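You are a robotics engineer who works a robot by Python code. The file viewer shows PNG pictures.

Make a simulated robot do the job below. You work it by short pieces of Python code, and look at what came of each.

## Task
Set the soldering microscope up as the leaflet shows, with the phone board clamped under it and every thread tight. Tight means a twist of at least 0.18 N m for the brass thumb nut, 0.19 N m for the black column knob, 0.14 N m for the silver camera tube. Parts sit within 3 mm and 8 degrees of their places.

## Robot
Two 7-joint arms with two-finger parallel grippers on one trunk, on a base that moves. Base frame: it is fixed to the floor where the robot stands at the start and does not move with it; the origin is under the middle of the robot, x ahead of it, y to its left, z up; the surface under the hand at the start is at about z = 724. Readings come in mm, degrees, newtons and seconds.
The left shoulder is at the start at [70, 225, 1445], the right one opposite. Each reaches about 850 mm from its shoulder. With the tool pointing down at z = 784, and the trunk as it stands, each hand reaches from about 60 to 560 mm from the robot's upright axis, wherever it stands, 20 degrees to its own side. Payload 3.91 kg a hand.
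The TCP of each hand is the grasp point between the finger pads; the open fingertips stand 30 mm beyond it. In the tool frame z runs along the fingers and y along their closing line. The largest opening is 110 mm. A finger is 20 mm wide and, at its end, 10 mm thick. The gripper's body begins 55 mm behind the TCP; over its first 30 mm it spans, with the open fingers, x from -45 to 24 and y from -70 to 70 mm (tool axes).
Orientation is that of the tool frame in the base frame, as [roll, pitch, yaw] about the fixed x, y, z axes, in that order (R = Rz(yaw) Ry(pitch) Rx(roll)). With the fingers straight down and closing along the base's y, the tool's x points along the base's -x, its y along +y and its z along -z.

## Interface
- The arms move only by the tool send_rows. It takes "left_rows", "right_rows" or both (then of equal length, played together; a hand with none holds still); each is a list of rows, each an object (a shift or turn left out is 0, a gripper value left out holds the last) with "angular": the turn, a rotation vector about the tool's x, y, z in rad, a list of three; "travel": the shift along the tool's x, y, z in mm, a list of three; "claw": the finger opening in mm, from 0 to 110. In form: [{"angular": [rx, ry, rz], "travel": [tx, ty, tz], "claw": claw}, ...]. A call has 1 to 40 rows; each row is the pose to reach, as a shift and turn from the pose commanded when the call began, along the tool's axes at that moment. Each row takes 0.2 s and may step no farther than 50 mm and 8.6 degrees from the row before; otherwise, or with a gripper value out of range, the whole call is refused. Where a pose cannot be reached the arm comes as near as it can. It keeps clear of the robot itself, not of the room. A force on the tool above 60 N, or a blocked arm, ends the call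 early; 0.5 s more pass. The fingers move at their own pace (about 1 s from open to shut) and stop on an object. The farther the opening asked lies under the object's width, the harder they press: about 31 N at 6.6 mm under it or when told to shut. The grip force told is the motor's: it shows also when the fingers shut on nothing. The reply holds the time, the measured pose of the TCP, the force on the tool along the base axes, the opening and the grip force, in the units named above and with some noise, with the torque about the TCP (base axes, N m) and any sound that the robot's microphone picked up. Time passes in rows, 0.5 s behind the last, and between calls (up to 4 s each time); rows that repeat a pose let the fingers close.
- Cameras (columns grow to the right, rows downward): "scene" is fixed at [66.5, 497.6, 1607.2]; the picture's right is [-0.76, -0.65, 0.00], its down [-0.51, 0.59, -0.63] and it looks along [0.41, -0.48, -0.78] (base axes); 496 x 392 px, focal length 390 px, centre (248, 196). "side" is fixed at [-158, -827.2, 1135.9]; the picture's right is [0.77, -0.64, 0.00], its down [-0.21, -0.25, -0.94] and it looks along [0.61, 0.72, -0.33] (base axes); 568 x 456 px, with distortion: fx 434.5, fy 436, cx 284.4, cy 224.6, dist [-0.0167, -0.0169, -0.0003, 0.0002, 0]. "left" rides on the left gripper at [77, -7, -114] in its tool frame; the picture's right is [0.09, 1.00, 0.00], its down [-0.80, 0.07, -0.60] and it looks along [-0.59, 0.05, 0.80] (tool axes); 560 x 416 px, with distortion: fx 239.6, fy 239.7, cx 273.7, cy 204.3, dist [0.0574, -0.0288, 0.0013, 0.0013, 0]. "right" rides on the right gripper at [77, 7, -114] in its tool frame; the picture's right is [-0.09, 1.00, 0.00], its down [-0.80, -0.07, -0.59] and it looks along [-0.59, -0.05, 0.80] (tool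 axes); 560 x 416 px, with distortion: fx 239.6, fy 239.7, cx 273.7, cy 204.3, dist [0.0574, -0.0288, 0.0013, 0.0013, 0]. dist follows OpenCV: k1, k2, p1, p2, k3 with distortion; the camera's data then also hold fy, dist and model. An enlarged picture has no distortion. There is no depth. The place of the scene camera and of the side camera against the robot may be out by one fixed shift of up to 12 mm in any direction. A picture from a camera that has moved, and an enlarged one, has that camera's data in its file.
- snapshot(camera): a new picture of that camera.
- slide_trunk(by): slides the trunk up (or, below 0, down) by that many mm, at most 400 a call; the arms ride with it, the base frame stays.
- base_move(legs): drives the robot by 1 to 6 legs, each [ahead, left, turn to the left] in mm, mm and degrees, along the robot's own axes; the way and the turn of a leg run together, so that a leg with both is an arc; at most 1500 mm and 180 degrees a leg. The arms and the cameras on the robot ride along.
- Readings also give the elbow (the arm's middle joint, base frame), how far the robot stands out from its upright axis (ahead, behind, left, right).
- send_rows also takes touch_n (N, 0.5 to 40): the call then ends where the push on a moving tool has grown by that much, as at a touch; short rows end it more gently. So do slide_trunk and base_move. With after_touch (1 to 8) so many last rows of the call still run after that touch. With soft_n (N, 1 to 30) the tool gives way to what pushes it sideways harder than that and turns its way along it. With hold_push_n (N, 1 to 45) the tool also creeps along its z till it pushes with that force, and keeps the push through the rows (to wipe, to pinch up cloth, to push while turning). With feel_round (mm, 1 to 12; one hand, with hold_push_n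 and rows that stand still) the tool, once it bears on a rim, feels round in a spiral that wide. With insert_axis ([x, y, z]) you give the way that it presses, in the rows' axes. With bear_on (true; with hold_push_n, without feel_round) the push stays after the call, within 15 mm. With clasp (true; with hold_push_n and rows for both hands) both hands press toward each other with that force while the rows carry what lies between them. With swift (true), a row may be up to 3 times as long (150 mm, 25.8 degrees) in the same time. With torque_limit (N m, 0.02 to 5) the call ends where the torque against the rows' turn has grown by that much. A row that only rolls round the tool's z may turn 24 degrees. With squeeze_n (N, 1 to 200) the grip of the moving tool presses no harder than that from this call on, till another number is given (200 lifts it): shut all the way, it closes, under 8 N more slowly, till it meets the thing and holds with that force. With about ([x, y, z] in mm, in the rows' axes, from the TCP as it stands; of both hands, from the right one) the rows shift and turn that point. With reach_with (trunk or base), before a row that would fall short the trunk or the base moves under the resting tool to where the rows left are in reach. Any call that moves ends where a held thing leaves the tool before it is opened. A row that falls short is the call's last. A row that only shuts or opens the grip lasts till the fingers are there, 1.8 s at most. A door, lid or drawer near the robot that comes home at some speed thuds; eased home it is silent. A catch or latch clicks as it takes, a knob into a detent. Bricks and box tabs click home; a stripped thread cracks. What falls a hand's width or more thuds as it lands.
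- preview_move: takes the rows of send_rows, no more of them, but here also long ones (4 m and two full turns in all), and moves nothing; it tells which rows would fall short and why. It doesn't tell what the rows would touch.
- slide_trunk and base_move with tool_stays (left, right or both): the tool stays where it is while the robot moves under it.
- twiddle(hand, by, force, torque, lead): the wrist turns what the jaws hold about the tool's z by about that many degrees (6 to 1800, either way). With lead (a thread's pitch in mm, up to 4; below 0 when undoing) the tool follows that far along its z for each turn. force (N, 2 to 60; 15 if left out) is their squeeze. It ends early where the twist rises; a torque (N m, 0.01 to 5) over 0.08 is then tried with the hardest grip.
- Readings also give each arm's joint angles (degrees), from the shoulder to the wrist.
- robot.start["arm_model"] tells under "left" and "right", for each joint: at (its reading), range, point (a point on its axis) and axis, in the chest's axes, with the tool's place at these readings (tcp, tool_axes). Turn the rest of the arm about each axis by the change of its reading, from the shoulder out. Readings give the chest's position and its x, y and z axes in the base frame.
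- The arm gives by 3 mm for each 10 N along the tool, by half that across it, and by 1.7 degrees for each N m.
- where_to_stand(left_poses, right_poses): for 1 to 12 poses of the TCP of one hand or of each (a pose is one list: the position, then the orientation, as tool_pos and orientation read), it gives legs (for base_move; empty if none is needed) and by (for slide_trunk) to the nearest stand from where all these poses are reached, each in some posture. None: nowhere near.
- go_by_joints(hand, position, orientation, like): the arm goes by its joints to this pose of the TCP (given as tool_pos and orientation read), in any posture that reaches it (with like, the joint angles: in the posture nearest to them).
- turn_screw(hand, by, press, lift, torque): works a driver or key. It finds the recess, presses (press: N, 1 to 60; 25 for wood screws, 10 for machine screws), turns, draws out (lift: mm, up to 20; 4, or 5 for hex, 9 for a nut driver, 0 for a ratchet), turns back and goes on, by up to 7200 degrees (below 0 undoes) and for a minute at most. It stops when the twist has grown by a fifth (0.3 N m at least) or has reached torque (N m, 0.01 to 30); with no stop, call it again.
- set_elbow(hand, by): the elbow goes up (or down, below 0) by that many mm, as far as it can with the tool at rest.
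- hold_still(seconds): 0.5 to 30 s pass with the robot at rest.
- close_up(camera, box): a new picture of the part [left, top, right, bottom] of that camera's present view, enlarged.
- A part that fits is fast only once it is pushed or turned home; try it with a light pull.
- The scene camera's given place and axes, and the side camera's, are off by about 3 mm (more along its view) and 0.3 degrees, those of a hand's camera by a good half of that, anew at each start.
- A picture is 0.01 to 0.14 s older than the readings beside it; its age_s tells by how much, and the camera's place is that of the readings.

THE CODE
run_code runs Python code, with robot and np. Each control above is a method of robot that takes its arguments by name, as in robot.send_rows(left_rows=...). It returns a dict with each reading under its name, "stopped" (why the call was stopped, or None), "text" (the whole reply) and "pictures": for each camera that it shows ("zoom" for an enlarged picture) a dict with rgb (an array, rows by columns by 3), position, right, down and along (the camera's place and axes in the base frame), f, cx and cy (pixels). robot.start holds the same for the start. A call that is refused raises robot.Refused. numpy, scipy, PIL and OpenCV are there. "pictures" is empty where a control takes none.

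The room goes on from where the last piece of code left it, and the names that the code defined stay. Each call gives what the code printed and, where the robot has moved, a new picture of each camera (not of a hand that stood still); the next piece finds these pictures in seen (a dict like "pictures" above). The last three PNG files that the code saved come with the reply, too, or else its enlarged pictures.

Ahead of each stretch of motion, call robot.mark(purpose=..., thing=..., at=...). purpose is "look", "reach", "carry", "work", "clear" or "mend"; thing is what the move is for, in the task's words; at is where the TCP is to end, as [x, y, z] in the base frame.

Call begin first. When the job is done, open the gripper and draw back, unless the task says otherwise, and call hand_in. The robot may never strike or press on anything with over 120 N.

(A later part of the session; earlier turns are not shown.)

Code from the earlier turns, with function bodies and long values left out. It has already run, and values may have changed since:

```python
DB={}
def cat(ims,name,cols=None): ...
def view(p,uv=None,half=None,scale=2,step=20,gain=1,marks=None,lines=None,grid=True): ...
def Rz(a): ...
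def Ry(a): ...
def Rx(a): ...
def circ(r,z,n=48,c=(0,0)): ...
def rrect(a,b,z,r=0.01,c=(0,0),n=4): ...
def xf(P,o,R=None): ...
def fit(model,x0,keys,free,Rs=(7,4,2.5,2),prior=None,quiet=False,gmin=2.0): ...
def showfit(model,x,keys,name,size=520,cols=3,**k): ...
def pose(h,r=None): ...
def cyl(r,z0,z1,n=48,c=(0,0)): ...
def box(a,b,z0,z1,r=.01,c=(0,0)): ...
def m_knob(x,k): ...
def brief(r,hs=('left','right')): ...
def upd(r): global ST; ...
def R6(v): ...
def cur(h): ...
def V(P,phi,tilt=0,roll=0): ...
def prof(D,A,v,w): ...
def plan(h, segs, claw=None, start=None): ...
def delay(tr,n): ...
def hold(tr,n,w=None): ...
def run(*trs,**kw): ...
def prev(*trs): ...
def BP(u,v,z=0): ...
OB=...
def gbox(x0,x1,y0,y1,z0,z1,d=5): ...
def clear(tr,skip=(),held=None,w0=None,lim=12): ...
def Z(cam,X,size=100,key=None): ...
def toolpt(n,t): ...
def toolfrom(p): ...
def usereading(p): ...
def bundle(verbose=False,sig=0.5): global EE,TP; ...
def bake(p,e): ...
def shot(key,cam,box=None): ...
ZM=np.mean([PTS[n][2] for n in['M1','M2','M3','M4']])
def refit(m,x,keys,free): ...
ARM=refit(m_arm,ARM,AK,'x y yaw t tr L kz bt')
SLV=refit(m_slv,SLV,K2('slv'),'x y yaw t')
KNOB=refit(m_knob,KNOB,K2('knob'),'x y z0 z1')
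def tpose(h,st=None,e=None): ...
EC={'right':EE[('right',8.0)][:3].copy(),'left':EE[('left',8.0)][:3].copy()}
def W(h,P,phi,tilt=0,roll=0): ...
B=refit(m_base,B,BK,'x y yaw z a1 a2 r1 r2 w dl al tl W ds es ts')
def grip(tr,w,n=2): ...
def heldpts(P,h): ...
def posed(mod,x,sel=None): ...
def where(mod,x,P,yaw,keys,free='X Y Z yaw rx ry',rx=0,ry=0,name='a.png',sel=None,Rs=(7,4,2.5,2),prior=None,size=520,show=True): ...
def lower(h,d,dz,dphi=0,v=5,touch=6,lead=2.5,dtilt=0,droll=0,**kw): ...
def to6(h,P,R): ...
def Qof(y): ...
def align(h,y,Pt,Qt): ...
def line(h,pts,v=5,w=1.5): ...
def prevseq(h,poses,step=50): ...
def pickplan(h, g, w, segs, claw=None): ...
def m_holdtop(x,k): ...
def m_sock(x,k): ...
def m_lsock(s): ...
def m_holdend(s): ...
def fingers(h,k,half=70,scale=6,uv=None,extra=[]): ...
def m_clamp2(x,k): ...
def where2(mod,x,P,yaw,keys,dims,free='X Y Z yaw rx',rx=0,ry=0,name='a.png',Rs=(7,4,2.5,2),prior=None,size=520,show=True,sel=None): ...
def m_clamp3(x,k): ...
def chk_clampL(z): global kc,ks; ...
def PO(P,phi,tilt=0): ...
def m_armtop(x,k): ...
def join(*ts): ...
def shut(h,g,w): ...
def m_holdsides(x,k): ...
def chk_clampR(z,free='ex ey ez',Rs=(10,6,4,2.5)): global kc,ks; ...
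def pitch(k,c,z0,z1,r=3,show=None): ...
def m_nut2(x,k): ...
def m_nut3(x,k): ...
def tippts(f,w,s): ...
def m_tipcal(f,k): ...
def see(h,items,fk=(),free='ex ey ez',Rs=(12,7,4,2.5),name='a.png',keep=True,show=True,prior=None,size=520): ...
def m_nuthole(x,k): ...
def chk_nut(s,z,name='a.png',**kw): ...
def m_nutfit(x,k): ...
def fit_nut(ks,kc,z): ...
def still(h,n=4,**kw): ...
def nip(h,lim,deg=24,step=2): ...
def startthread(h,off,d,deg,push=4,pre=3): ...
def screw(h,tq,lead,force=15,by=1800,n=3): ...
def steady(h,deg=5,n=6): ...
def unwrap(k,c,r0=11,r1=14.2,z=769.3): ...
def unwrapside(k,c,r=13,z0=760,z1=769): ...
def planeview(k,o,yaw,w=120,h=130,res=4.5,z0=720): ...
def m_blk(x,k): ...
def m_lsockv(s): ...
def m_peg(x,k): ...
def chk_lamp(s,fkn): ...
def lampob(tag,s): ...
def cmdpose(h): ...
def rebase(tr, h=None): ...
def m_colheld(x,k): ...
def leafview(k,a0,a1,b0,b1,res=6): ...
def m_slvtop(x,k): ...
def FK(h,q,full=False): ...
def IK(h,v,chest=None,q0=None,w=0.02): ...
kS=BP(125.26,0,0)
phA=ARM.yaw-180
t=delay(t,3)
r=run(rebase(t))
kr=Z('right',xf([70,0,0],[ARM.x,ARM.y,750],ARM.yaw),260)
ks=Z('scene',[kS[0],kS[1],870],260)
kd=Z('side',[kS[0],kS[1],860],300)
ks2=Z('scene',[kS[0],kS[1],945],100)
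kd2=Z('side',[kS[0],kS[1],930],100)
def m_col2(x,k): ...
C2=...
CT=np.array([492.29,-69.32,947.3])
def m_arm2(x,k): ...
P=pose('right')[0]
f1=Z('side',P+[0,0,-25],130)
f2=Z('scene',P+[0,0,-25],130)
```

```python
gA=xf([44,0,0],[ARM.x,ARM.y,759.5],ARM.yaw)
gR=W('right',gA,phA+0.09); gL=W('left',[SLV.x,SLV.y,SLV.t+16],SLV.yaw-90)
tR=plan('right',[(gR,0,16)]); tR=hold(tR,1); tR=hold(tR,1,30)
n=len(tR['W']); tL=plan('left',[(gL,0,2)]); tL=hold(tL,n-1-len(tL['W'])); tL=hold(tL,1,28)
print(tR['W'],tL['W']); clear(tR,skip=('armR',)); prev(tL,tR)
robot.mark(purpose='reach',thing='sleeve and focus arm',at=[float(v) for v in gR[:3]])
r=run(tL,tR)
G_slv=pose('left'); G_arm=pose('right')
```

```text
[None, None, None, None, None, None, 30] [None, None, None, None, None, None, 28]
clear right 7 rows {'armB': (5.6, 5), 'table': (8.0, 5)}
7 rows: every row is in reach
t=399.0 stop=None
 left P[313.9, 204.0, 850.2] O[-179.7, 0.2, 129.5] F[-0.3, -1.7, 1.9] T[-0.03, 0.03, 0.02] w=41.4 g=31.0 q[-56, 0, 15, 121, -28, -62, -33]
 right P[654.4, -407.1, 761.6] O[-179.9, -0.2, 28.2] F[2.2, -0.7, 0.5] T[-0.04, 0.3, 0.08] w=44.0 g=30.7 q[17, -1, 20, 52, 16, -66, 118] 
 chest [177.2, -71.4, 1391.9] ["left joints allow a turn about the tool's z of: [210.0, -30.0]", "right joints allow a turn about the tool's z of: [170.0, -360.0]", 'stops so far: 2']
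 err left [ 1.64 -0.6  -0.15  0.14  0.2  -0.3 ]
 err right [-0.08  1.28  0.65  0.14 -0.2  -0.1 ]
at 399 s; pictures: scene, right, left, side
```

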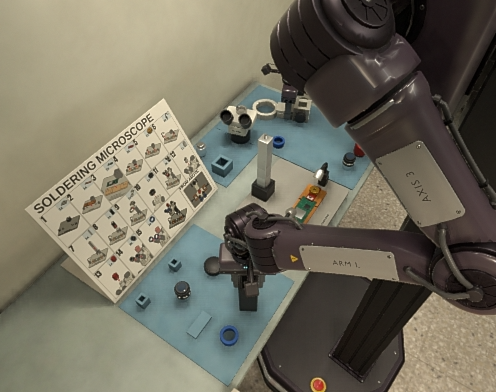

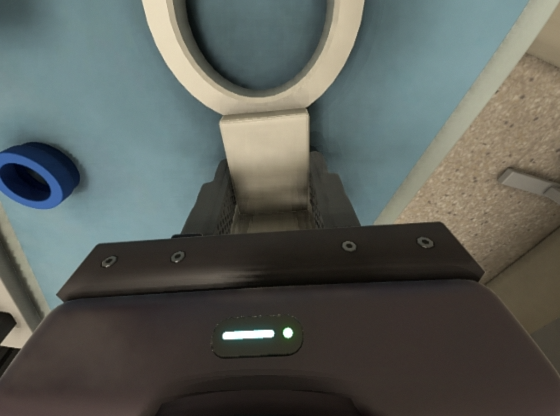

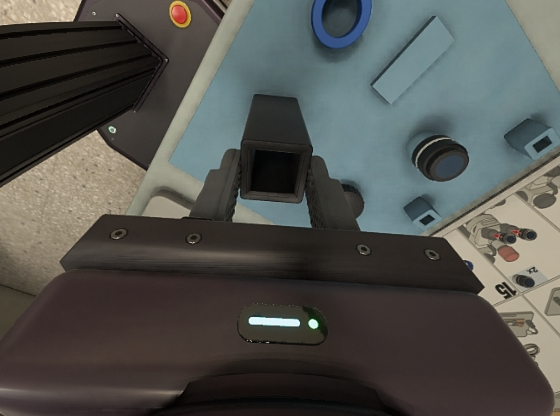

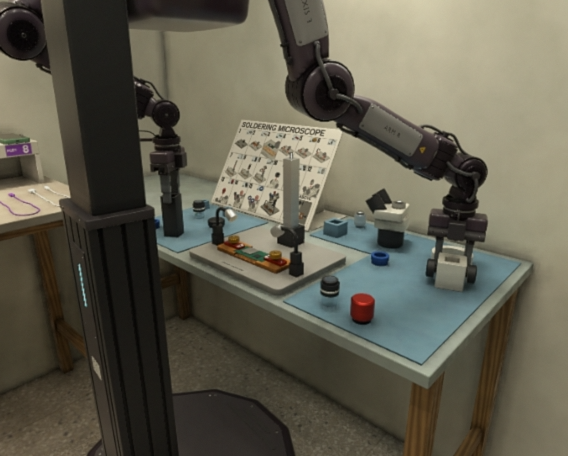

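```python
robot.mark(purpose='carry',thing='sleeve',at=[float(CT[0]),float(CT[1]),1091.])
r=upd(robot.slide_trunk(by=53)); brief(r)
for n in('slv','armB','armR'): OB.pop(n,None)
heldS=gbox(-20.8,20.8,-20.8,20.8,16,127)
c=cur('left')
t=plan('left',[(V([470,110,985],-10),0,40),(V([494,0,1094],B.yaw),4,40),(W('left',[CT[0],CT[1],1092],B.yaw+.3),2.0,30)])
print(np.round(t['X'][:,:4])); clear(t,held=heldS,lim=30); prev(t)
```

```text
t=400.2 stop=None
 left P[313.9, 203.8, 901.5] O[-179.7, 0.1, 129.5] F[0.6, 0.2, -1.4] T[0.02, 0.01, 0.01] w=41.4 g=31.0 q[-57, 1, 14, 121, -28, -62, -32]
 right P[655.1, -406.9, 814.3] O[-179.6, -0.1, 28.2] F[0.1, 0.7, -6.1] T[0.03, 0.01, 0.0] w=44.0 g=31.0 q[17, -1, 20, 52, 16, -67, 118] 
 chest [178.7, -72.3, 1444.5] ['stops so far: 2']
[[ 314.  204.  902.  -50.]
 [ 315.  203.  902.  -50.]
 [ 324.  198.  907.  -48.]
 [ 341.  187.  916.  -43.]
 [ 362.  175.  927.  -38.]
 [ 384.  162.  939.  -32.]
 [ 406.  148.  951.  -27.]
 [ 429.  128.  970.  -20.]
 [ 453.  100.  996.  -12.]
 [ 473.   71. 1024.   -5.]
 [ 483.   47. 1047.   -0.]
 [ 488.   27. 1068.    3.]
 [ 492.    9. 1084.    6.]
 [ 493.  -10. 1092.    7.]
 [ 493.  -32. 1093.    8.]
 [ 493.  -53. 1093.    8.]
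 [ 492.  -66. 1093.    8.]
 [ 492.  -69. 1093.    8.]]
clear left 17 rows {'held:col': (18.1, 17), 'held:colstud': (4.6, 17)}
17 rows: left hand would fall short: row 13, 14, 15, 16, 17 (row 13: joint 6 at its end (1 is at the shoulder); short by 3.0 mm and 0.0 degrees; another posture of the arm reaches the last pose; with reach_with the robot looks for a place from which the rows are in reach)
at 400 s; pictures: scene, right, left, side
```

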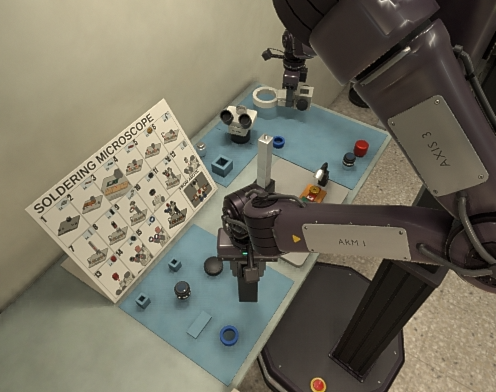

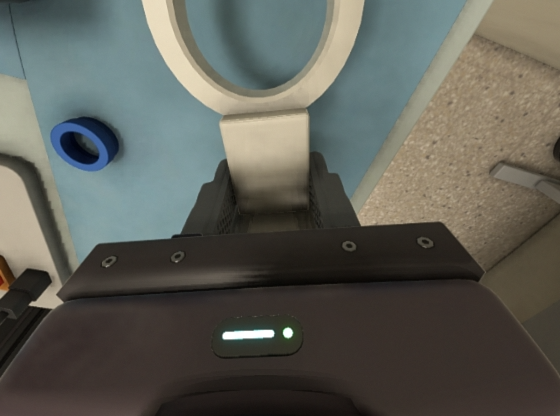

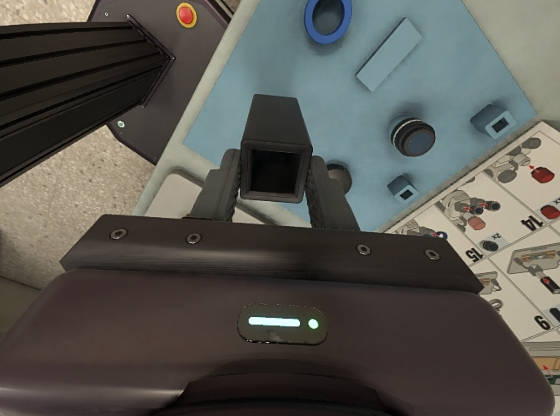

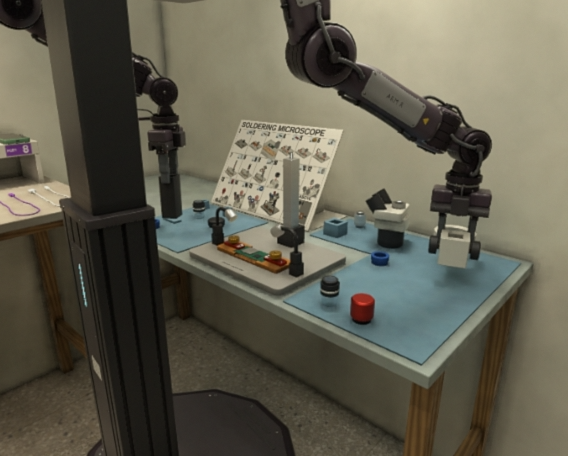

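```python
def atpt(h,Pb,off,phi,tilt=0,roll=0):
    v=V([0,0,0],phi,tilt,roll); v[:3]=np.array(Pb,float)-R6(v)@np.array(off,float)-EC[h]; return v
oS=[0,0,126.8]
t=plan('left',[(V([470,110,985],-10,1,-1),0,40),(atpt('left',[494,0,968],oS,B.yaw,3.3,-3.8),4,40),(atpt('left',[CT[0],CT[1],967],oS,B.yaw,3.3,-3.8),2.0,30),(atpt('left',[CT[0],CT[1],952.5],oS,B.yaw+.2),0.6,7)])
print(np.round(t['X'][-8:],1)); clear(t,held=heldS,lim=30); prev(t)
```

```text
[[ 484.2  -52.1 1094.1    7.4    3.3   -3.8]
 [ 484.   -60.6 1093.9    7.4    3.3   -3.8]
 [ 484.4  -61.5 1093.2    7.4    3.1   -3.6]
 [ 486.1  -63.  1090.4    7.4    2.5   -2.8]
 [ 488.4  -65.1 1086.5    7.5    1.5   -1.8]
 [ 490.7  -67.1 1082.6    7.5    0.6   -0.7]
 [ 492.   -68.3 1080.3    7.6    0.1   -0.1]
 [ 492.3  -68.5 1079.9    7.6    0.     0. ]]
clear left 22 rows {'held:col': (5.4, 22), 'held:colstud': (-1.3, 22)}
22 rows: every row is in reach
at 400 s; pictures: scene, side
```

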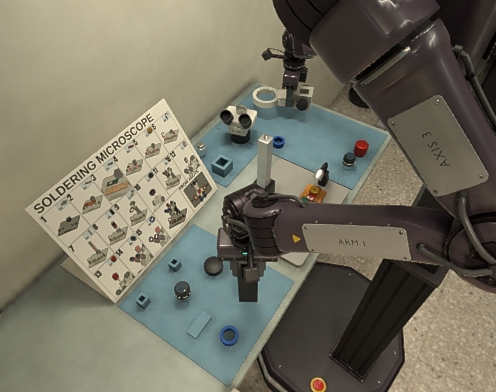

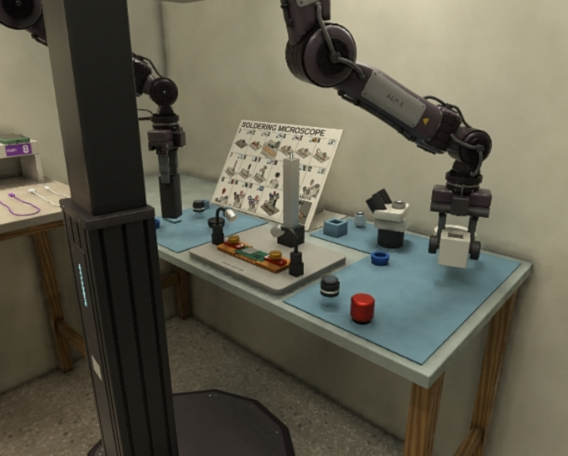

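```python
r=run(t)
ks=Z('scene',[CT[0],CT[1],985],200); kd=Z('side',[CT[0],CT[1],985],220); kl=Z('left',[CT[0],CT[1],975],170)
def m_slvh(x,k):
    T=lambda P:xf(P,[x.x,x.y,0],x.yaw)
    return [('hull',T(box(x.W,x.W,ZM,x.t,2)),lambda X,q,p:X[:,2]<x.t-22)]
P,R=tpose('left'); Pb=P+EC['left']+R@oS
y=where(m_slvh,SLV,Pb,B.yaw,[ks,kd,kl][:2],name='a.png')
showfit(posed(m_slvh,SLV),y,[ks,kd,kl],'a.png')
print(Pb,CT)
```

```text
t=405.5 stop=None
 left P[490.7, -71.0, 1080.8] O[179.7, 0.0, -172.6] F[-0.9, 0.1, -1.7] T[0.01, -0.01, 0.0] w=41.4 g=31.2 q[-4, 4, -43, 120, 0, -114, 50] 
 chest [181.3, -73.9, 1443.7] ["left joints allow a turn about the tool's z of: [20.0, -130.0]", 'stops so far: 2']
 err left [-1.59 -2.49  0.89 -0.16 -0.    0.3 ]
X=489.04(0.08) Y=-70.75(0.09) Z=954.13(0.04) yaw=7.78(0.39) rx=0.01(0.11) ry=0.14(0.09) | n 326 med 0.35
in plate axes: u=122.07 v=-1.09 z=954.13 dyaw=0.42
[490.61 -71.15 953.39] [492.29 -69.32 947.3 ]
at 406 s; pictures: scene, left, side, a.png
```

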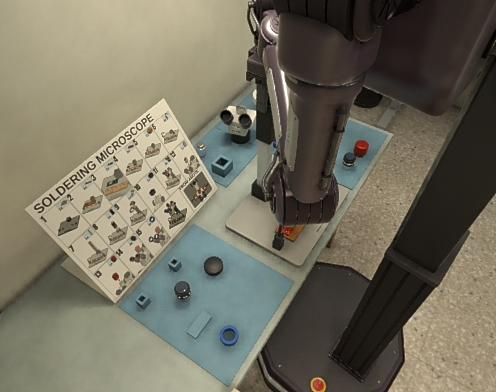

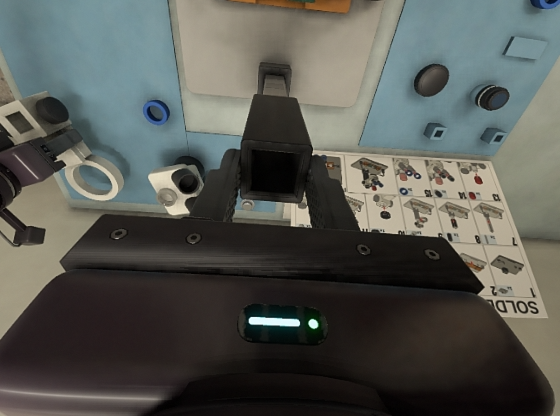

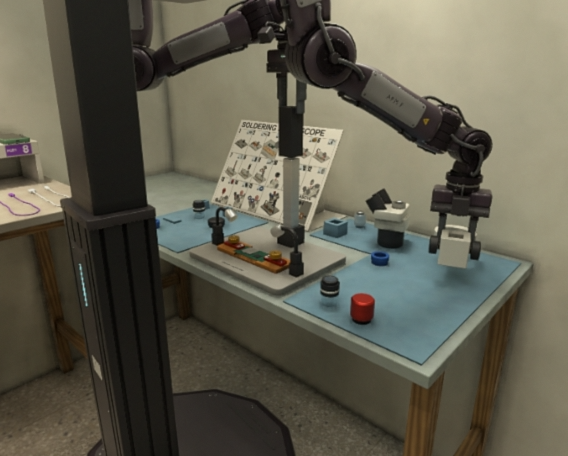

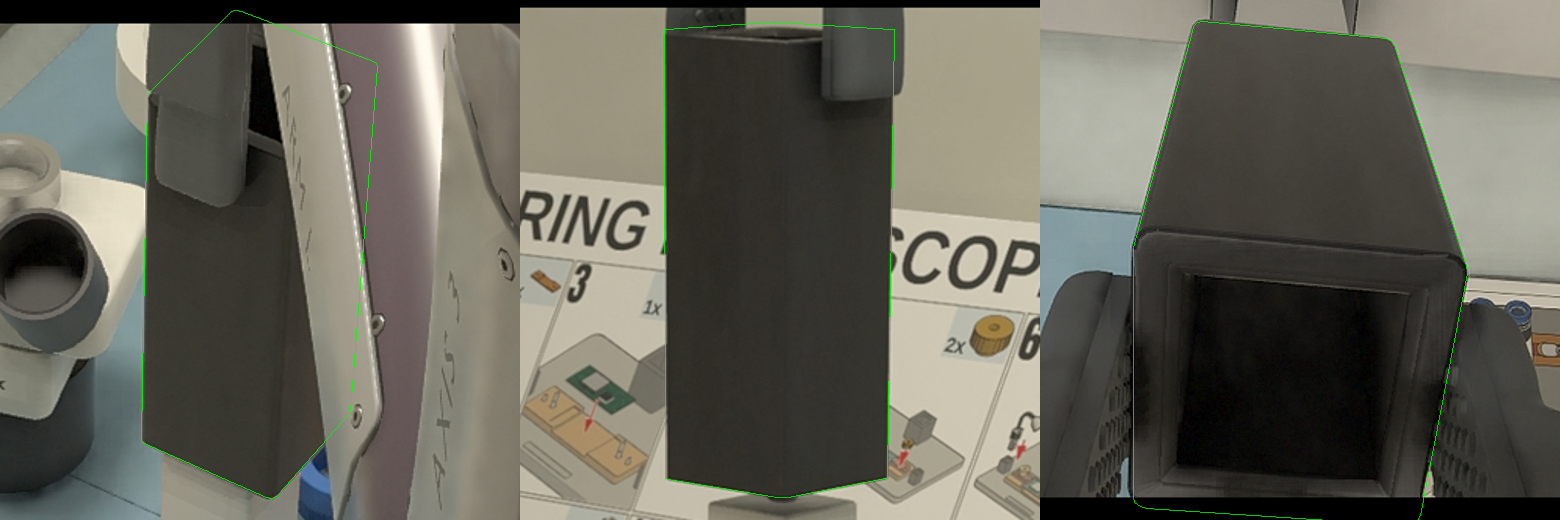

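```python
robot.mark(purpose='carry',thing='sleeve',at=[float(CT[0]),float(CT[1]),909.])
c=cur('left'); d=CT[:2]-[y.X,y.Y]
a=c+[d[0],d[1],-2.5,0,0,0]
X=[c,a,a+[0,0,-2,0,0,0],a+[0,0,-5,0,0,0]]+[a+[0,0,-z,0,0,0] for z in np.linspace(10,174,33)]
r=run(dict(h='left',X=np.array(X),W=[None]*(len(X)-1)),touch_n=10)
```

```text
t=413.2 stop=None
 left P[494.4, -70.0, 909.9] O[179.6, 0.2, -172.7] F[-1.8, 0.4, 9.0] T[-0.07, 0.21, 0.03] w=41.4 g=31.4 q[-6, 6, -43, 95, 1, -86, 49] 
 chest [179.2, -74.4, 1444.3] ["left joints allow a turn about the tool's z of: [360.0, -140.0]", 'stops so far: 2']
 err left [ 0.45 -0.43  5.6  -0.1   0.2   0.1 ]
at 413 s; pictures: scene, left, side
```

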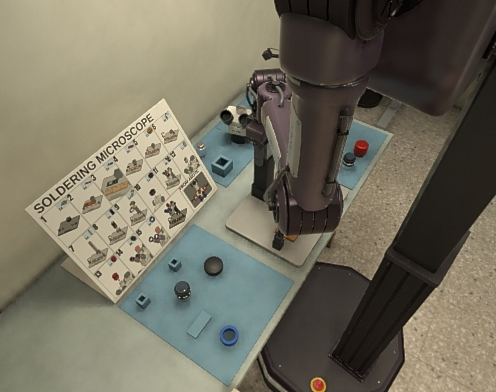

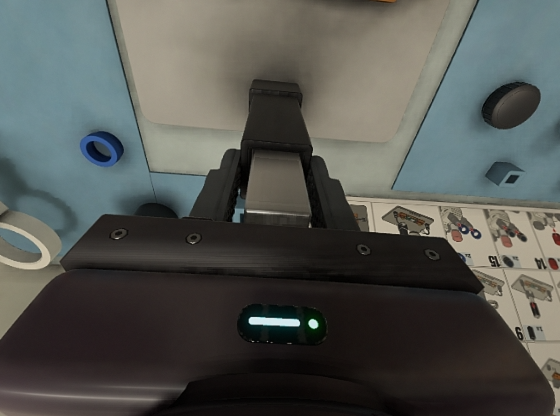

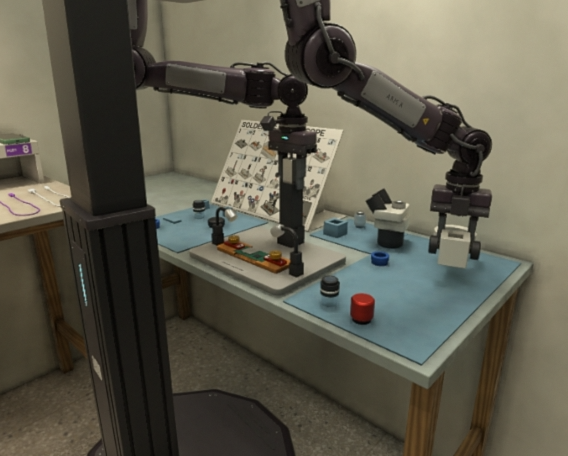

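```python
kd=Z('side',[CT[0],CT[1],850],260); kd2=Z('side',[CT[0],CT[1],785],100); kk=Z('scene',[KNOB.x,KNOB.y,735],100)
cat([view(DB[k],scale=1,grid=False,gain=1.6) for k in(kd,kd2,kk)],'a.png',3)
OB['slvm']=(CT[0],CT[1],B.yaw,41.5,41.5,700,893.5,2)
c=cur('left')
tL=plan('left',[(c+np.r_[Rz(B.yaw)@[-52,0,22],0,0,0],0,30),(V([KNOB.x,KNOB.y-15,870],-30),1.8),(W('left',[KNOB.x,KNOB.y,790],-35),3.2)])
tL=delay(tL,3); tL['W'][0]=70
clear(tL,lim=15)
# focus arm in the tool frame (tool +x = toward the ring)
def armpts(g=44,z=36.7):
    A=[gbox(-27,27,-27,27,0,56.4),gbox(-19,19,-48,48,11,49),gbox(27,86,-22,22,8,34),np.r_[circ(45.2,0,40,(125.3,0)),circ(45.2,22,40,(125.3,0)),circ(33,0,30,(125.3,0))]]
    A=np.concatenate(A); return np.c_[A[:,0]-g,-A[:,1],z-A[:,2]]
heldA=armpts(); oA=[-44,0,37.3]
pA=atpt('right',[CT[0],CT[1],967],oA,B.yaw)
tR=plan('right',[(V([590,-385,935],-110),0,35),(V([470,-215,1003],-5),3.5),(pA,3,35),(atpt('right',[CT[0],CT[1],952.5],oA,B.yaw),0.6,7)])
clear(tR,held=heldA,lim=30); print(np.round(tR['X'][:,:4])); prev(rebase(tL),tR)
```

```text
clear left 17 rows {'colstud': (3.9, 3), 'slvm': (9.1, 1)}
clear right 41 rows {'held:head': (24.6, 7), 'held:colstud': (-2.2, 39), 'held:col': (7.1, 41), 'col': (26.6, 41)}
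[[ 654. -407.  814. -152.]
 [ 653. -407.  814. -152.]
 [ 650. -406.  820. -150.]
 [ 645. -404.  831. -146.]
 [ 637. -401.  845. -141.]
 [ 629. -399.  860. -136.]
 [ 621. -396.  875. -131.]
 [ 613. -393.  890. -125.]
 [ 605. -389.  906. -120.]
 [ 594. -382.  922. -112.]
 [ 584. -373.  935. -104.]
 [ 575. -364.  943.  -97.]
 [ 569. -356.  947.  -92.]
 [ 563. -347.  950.  -87.]
 [ 557. -339.  953.  -82.]
 [ 552. -331.  957.  -76.]
 [ 546. -322.  960.  -71.]
 [ 540. -314.  963.  -66.]
 [ 534. -306.  967.  -61.]
 [ 528. -297.  970.  -56.]
 [ 522. -289.  973.  -51.]
 [ 516. -280.  977.  -45.]
 [ 510. -272.  980.  -40.]
 [ 504. -264.  984.  -35.]
 [ 499. -255.  987.  -30.]
 [ 493. -247.  990.  -25.]
 [ 487. -239.  994.  -20.]
 [ 481. -230.  997.  -14.]
 [ 474. -215. 1000.   -9.]
 [ 468. -195. 1003.   -4.]
 [ 463. -171. 1004.   -1.]
 [ 459. -148. 1004.    1.]
 [ 456. -125. 1005.    3.]
 [ 452. -102. 1005.    5.]
 [ 449.  -85. 1006.    6.]
 [ 448.  -76. 1006.    7.]
 [ 447.  -74. 1005.    7.]
 [ 447.  -74. 1003.    7.]
 [ 447.  -74.  999.    7.]
 [ 447.  -74.  994.    7.]
 [ 447.  -74.  992.    7.]
 [ 447.  -74.  991.    7.]]
Traceback (most recent call last):
  File "code126", line 15, in <module>
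    clear(tR,held=heldA,lim=30); print(np.round(tR['X'][:,:4])); prev(rebase(tL),tR)
                                                                 ~~~~^^^^^^^^^^^^^^^
  File "code30", line 54, in prev
    n=max(len(t['W']) for t in trs); print(n,'rows:',robot.preview_move(**{t['h']+'_rows':torows(t,n) for t in trs})['text'])
                                                     ~~~~~~~~~~~~~~~~~~^^^^^^^^^^^^^^^^^^^^^^^^^^^^^^^^^^^^^^^^^^^^^
Refused: the rows must be a list of 1 to 40 entries
at 413 s; pictures: a.png
```

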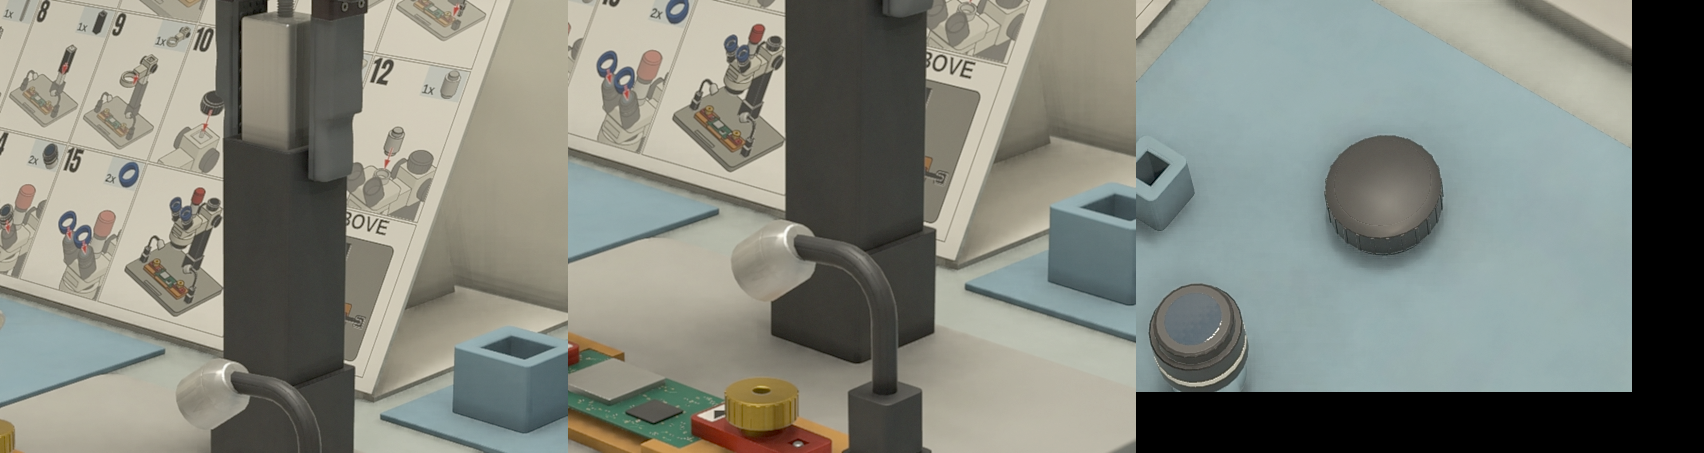

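```python
def flow(h,pts,rot,t0=0,claw=None,start=None,w=8.0):
    # pts: (xyz, overlap rows, mm/row); rot: final (phi,tilt,roll), turned evenly from row t0 on
    p0=cur(h) if start is None else np.array(start,float); S=[];t=0;p=p0[:3]
    for q,ov,v in pts:
        d=np.array(q,float)[:3]-p;T,s=prof(np.linalg.norm(d),0,v,8);a=max(t-ov,0);S.append((a,s,np.r_[d,0,0,0]));t=max(t,a+T);p=p+d
    d=np.array(rot,float)-p0[3:];T,s=prof(0,np.linalg.norm(d),40,w);S.append((t0,s,np.r_[0,0,0,d]));print('turn ends at row %.1f, way at %.1f'%(t0+T,t));t=max(t,t0+T)
    k=1.
    while True:
        N=int(np.ceil(t*k-1e-6));ts=np.linspace(0,t,N+1);X=p0+sum(s(ts-a)[:,None]*d for a,s,d in S)
        if np.linalg.norm(np.diff(X[:,:3],axis=0),axis=1).max()<=49 and np.linalg.norm(np.diff(X[:,3:],axis=0),axis=1).max()<=8.45: break
        k*=1.03
    Wd=[None]*N
    for f,ww in (claw or []): Wd[min(N-1,int(f*N) if isinstance(f,float) else f%N)]=ww
    return dict(h=h,X=X,W=Wd)
pB=atpt('right',[CT[0],CT[1],952.5],oA,B.yaw)
tR=flow('right',[([600,-385,935],0,26),([465,-200,1003],2.5,22),(pA,2.5,24),(pB,0.6,7)],[B.yaw,0,0],t0=0.5)
clear(tR,held=heldA,lim=30); print(np.round(tR['X'][:,:4])); prev(rebase(tL),tR)
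```

```text
turn ends at row 22.9, way at 27.1
clear right 28 rows {'held:head': (27.5, 5), 'held:colstud': (-2.2, 27), 'held:col': (7.1, 28), 'col': (26.6, 28)}
[[ 654. -407.  814. -152.]
 [ 652. -407.  816. -152.]
 [ 646. -404.  830. -149.]
 [ 637. -400.  852. -143.]
 [ 626. -396.  875. -135.]
 [ 616. -392.  898. -127.]
 [ 606. -387.  920. -119.]
 [ 596. -378.  936. -112.]
 [ 584. -363.  943. -104.]
 [ 572. -346.  949.  -96.]
 [ 560. -330.  955.  -88.]
 [ 548. -313.  961.  -81.]
 [ 536. -297.  967.  -73.]
 [ 524. -280.  973.  -65.]
 [ 512. -264.  980.  -57.]
 [ 500. -247.  986.  -50.]
 [ 488. -231.  992.  -42.]
 [ 476. -214.  998.  -34.]
 [ 466. -196. 1002.  -27.]
 [ 461. -174. 1004.  -19.]
 [ 458. -151. 1004.  -11.]
 [ 455. -128. 1005.   -3.]
 [ 452. -105. 1005.    4.]
 [ 449.  -84. 1006.    7.]
 [ 448.  -75. 1006.    7.]
 [ 447.  -74. 1004.    7.]
 [ 447.  -74.  999.    7.]
 [ 447.  -74.  993.    7.]
 [ 447.  -74.  991.    7.]]
28 rows: every row is in reach
at 413 s; pictures: scene, side
```

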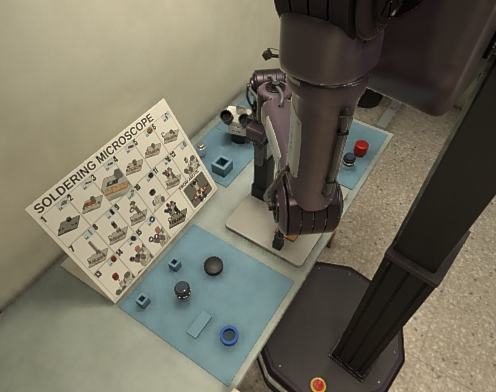

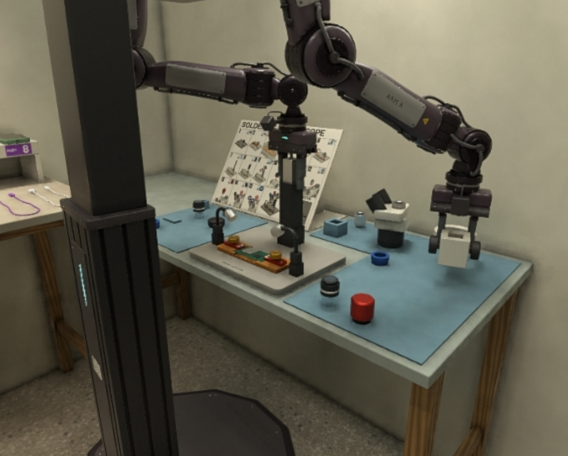

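```python
robot.mark(purpose='carry',thing='focus arm',at=[float(v) for v in pB[:3]])
r=run(rebase(tL),tR)
cM=(CT+BP(0,0,947))/2
ks=Z('scene',[cM[0],cM[1],970],260); kd=Z('side',[cM[0],cM[1],970],260); ks2=Z('scene',[CT[0],CT[1],975],130); kd2=Z('side',[CT[0],CT[1],975],130)
cat([view(DB[k],scale=1.3,grid=False,gain=1.3) for k in(ks,kd,ks2,kd2)],'a.png',2)
```

```text
t=419.5 stop=None
 left P[437.6, 194.6, 787.2] O[-179.8, 0.1, 144.9] F[0.6, -0.3, 0.6] T[-0.04, 0.0, 0.0] w=70.3 g=0.1 q[-24, 20, -8, 87, -28, -56, 4]
 right P[449.6, -68.8, 990.1] O[-179.4, 0.0, -173.1] F[0.6, -0.3, -6.9] T[-0.04, 0.05, -0.02] w=44.0 g=30.8 q[-14, 4, -36, 111, -35, -100, 64] 
 chest [177.4, -70.8, 1443.3] ["left joints allow a turn about the tool's z of: [270.0, -100.0]", "right joints allow a turn about the tool's z of: [180.0, -30.0]", 'stops so far: 2']
 err left [ 0.44  1.72 -3.41 -0.1   0.1  -0.2 ]
 err right [ 2.17  5.05 -1.15 -0.46 -0.   -0.6 ]
at 420 s; pictures: scene, right, left, side, a.png
```

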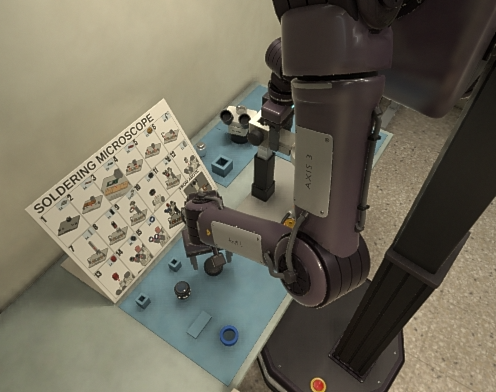

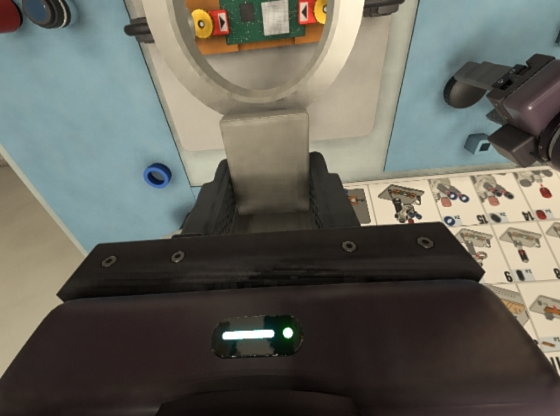

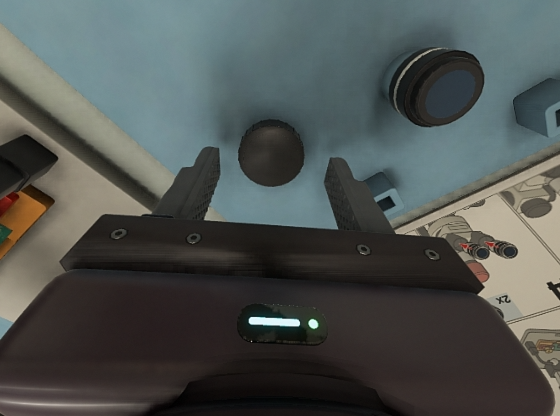

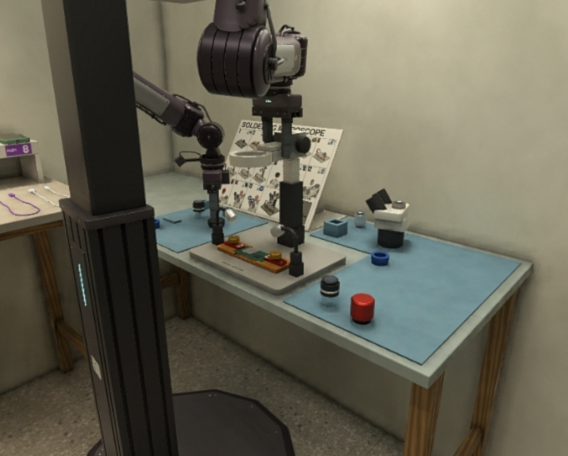

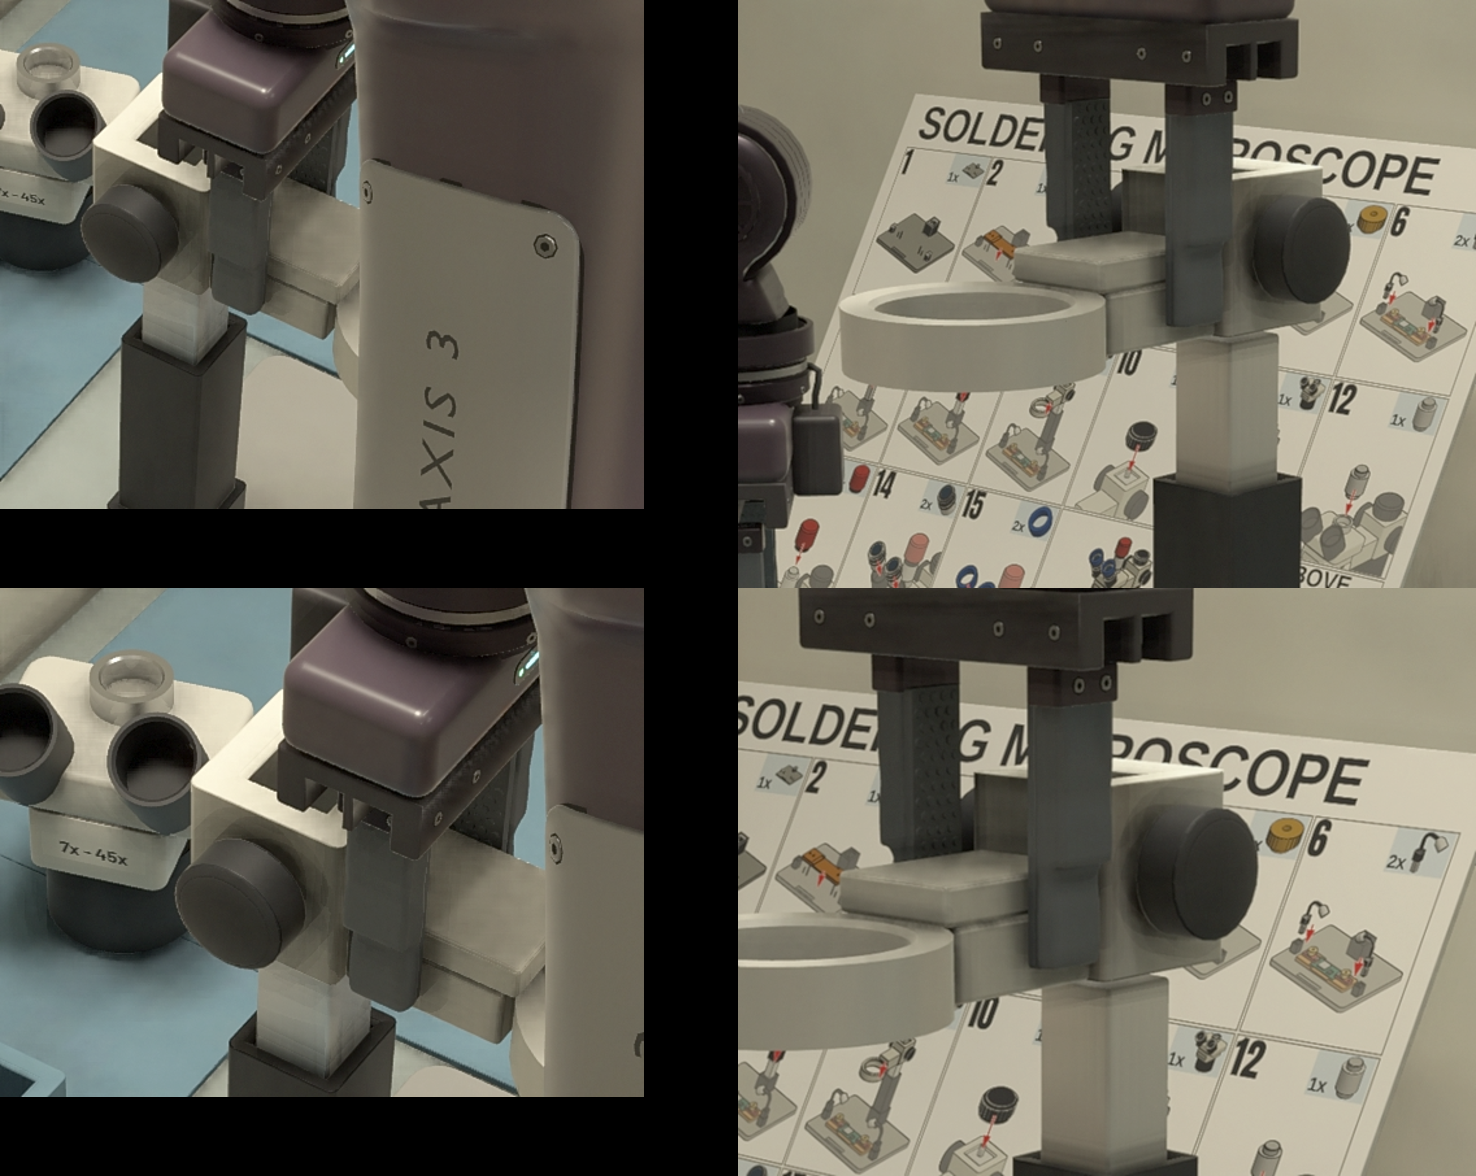

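```python
def m_arm3(x,k):
    T=lambda P:xf(P,[x.x,x.y,0],x.yaw); L=lambda X:(X-[x.x,x.y,0])@Rz(x.yaw); S=[]
    S.append(('hull',T(box(x.W,x.W,ZM,x.t,2)),(lambda X,q,p:(L(X)[:,0]<26)&(L(X)[:,1]<0)&(abs(X[:,2]-x.kz)>12)) if k.startswith('scene') else None))
    if k.startswith('side'): S.append(('hull',T(cyl(x.R,ZM,x.tr,64,(x.L,0))),lambda X,q,p:L(X)[:,0]>100))
    s=1 if k.startswith('side') else -1
    S.append(('hull',T(xf(cyl(x.kr,s*x.k0,s*x.k1),[0,0,x.kz],Rx(-90)))))
    return S
P,R=pose('right'); Pb=P+R@oA; print(Pb)
y=where(m_arm3,ARM,Pb,cur('right')[3]+180,[ks,kd,ks2,kd2],name='a.png',Rs=(10,7,4,2.5,2))
print(y.X-CT[0],y.Y-CT[1])
```

```text
[493.33 -63.9  952.8 ]
X=493.54(0.04) Y=-65.08(0.07) Z=951.93(0.03) yaw=186.94(0.06) rx=0.45(0.04) ry=-0.10(0.02) | n 786 med 0.31
in plate axes: u=127.26 v=3.95 z=951.93 dyaw=179.58
1.2545674409236085 4.235065762806428
at 420 s; pictures: a.png
```

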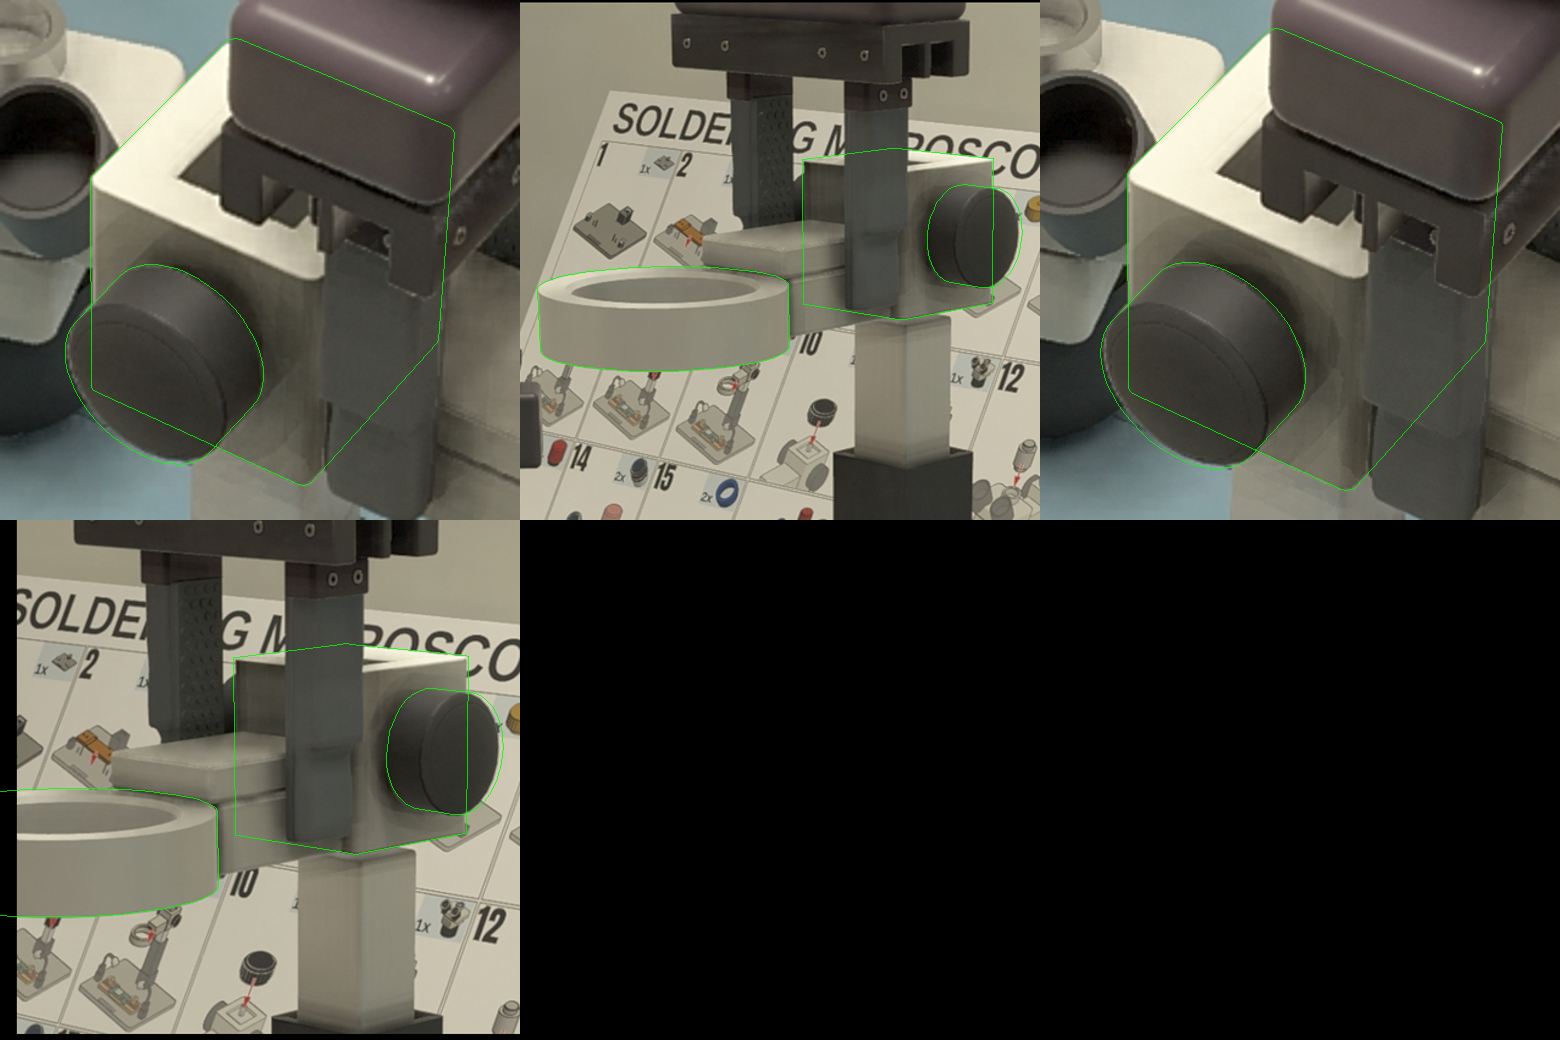

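```python
ks=Z('scene',[cM[0],cM[1],970],260); kd=Z('side',[cM[0],cM[1],970],260); ks2=Z('scene',[CT[0],CT[1],975],130); kd2=Z('side',[CT[0],CT[1],975],130)
y=where(m_arm3,ARM,[y.X,y.Y,y.Z],y.yaw,[ks,kd,ks2,kd2],show=False)
a=align('right',y,[CT[0],CT[1],y.Z-1.5],Rz(B.yaw+180.2)); c=cur('right'); print(c,a)
X=[c,a,a+[0,0,-1.5,0,0,0],a+[0,0,-4,0,0,0]]+[a+[0,0,-z,0,0,0] for z in np.linspace(8,65,13)]
robot.mark(purpose='carry',thing='focus arm',at=[float(a[0]),float(a[1]),930.])
r=run(dict(h='right',X=np.array(X),W=[None]*(len(X)-1)),touch_n=14)
```

```text
X=493.57(0.04) Y=-65.14(0.07) Z=951.93(0.03) yaw=186.91(0.06) rx=0.46(0.04) ry=-0.10(0.02) | n 786 med 0.31
in plate axes: u=127.28 v=3.90 z=951.93 dyaw=179.54
[449.6 -68.8 990.1   6.9  -0.   -0.6] [448.34 -73.8  988.54   7.56   0.1   -0.14]
t=423.5 stop=stopped in row 16 (right hand): the force on the tool changed by as much as was asked; the commanded pose now lies on the row's line, as far along as the tool got
 right P[447.6, -75.3, 929.3] O[179.8, 0.2, -172.3] F[0.1, -0.9, -4.5] T[-0.05, 0.07, -0.05] w=44.0 g=31.3 q[-10, 10, -40, 103, -33, -88, 66] 
 chest [177.1, -71.1, 1443.2] ["right joints allow a turn about the tool's z of: [200.0, -280.0]", 'stops so far: 2', "stopped in row 16 (right hand): the force on the tool changed by as much as was asked; the commanded pose now lies on the row's line, as far along as the tool got"]
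 err right [-0.74 -1.5   5.76  0.14  0.1   0.34]
at 423 s; pictures: scene, right, side, 674_zoom.png, 676_zoom.png, 678_zoom.png
```

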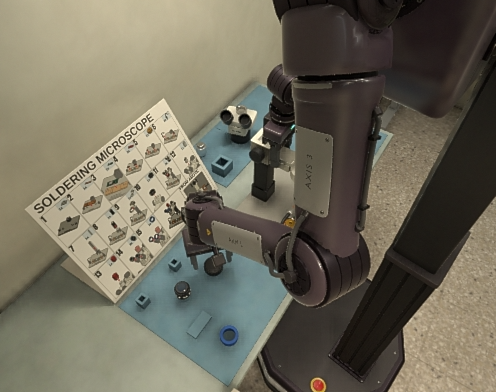

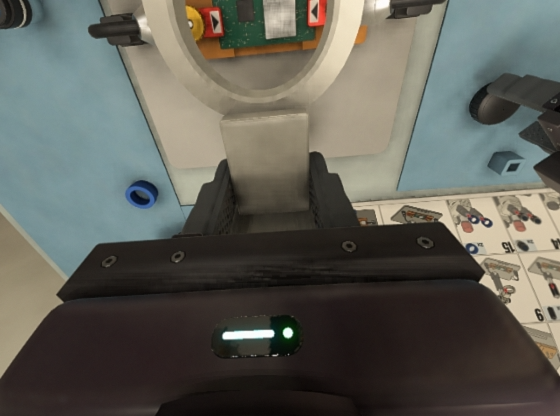

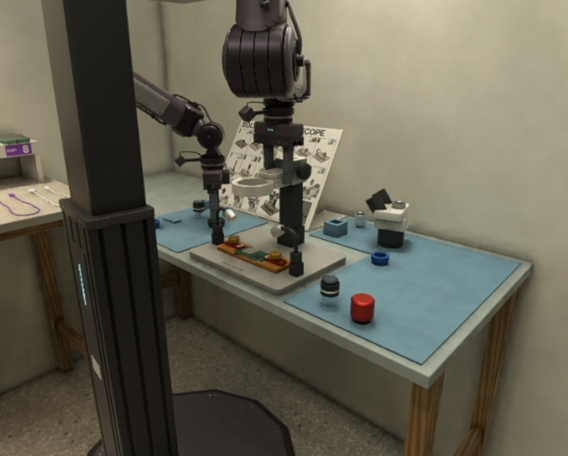

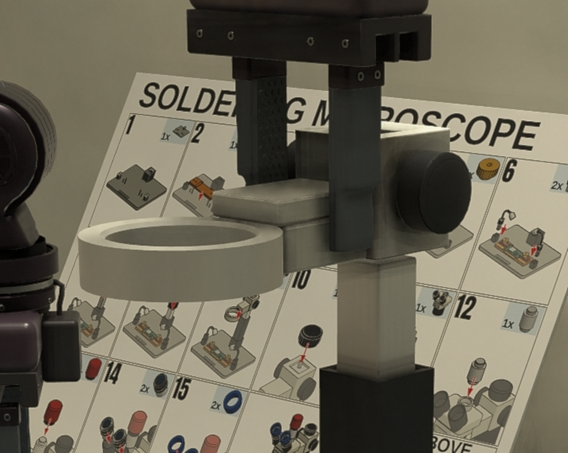

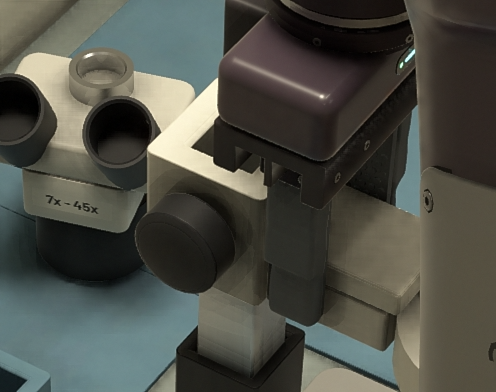

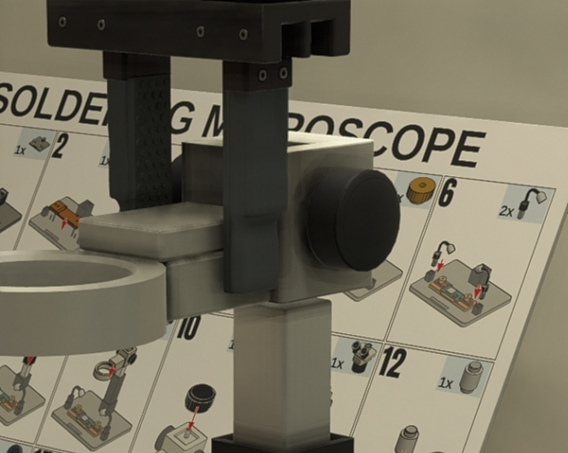

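```python
ks=Z('scene',[cM[0],cM[1],915],260); kd=Z('side',[cM[0],cM[1],915],260); ks2=Z('scene',[CT[0],CT[1],915],130); kd2=Z('side',[CT[0],CT[1],915],130)
y=where(m_arm3,ARM,[CT[0],CT[1],891.3],B.yaw+180,[ks,kd,ks2,kd2],show=False); showfit(posed(m_arm3,ARM),y,[kd,ks2,kd2],'b.png'); AMT=y
kl=Z('left',[KNOB.x,KNOB.y,735],110); P=pose('left')[0]; f1=Z('side',P+[0,0,-25],130); f2=Z('scene',P+[0,0,-25],130)
y=see('left',[(m_knob,KNOB,[kl])],fk=[f1,f2])
print(KNOB.x,KNOB.y)
```

```text
X=492.54(0.04) Y=-68.96(0.07) Z=892.57(0.03) yaw=187.84(0.06) rx=-0.21(0.04) ry=0.06(0.02) | n 778 med 0.28
in plate axes: u=125.76 v=0.24 z=892.57 dyaw=-179.53
ex=-0.63(0.09) ey=-0.26(0.08) ez=0.43(0.12) | n 119 med 0.45
ex=-1.16(0.05) ey=0.37(0.04) ez=1.78(0.10) | n 379 med 0.70
true tool [436.24 194.87 789.08] phi -35.10
437.15707634250435 192.07154700921308
at 423 s; pictures: b.png, a.png
```

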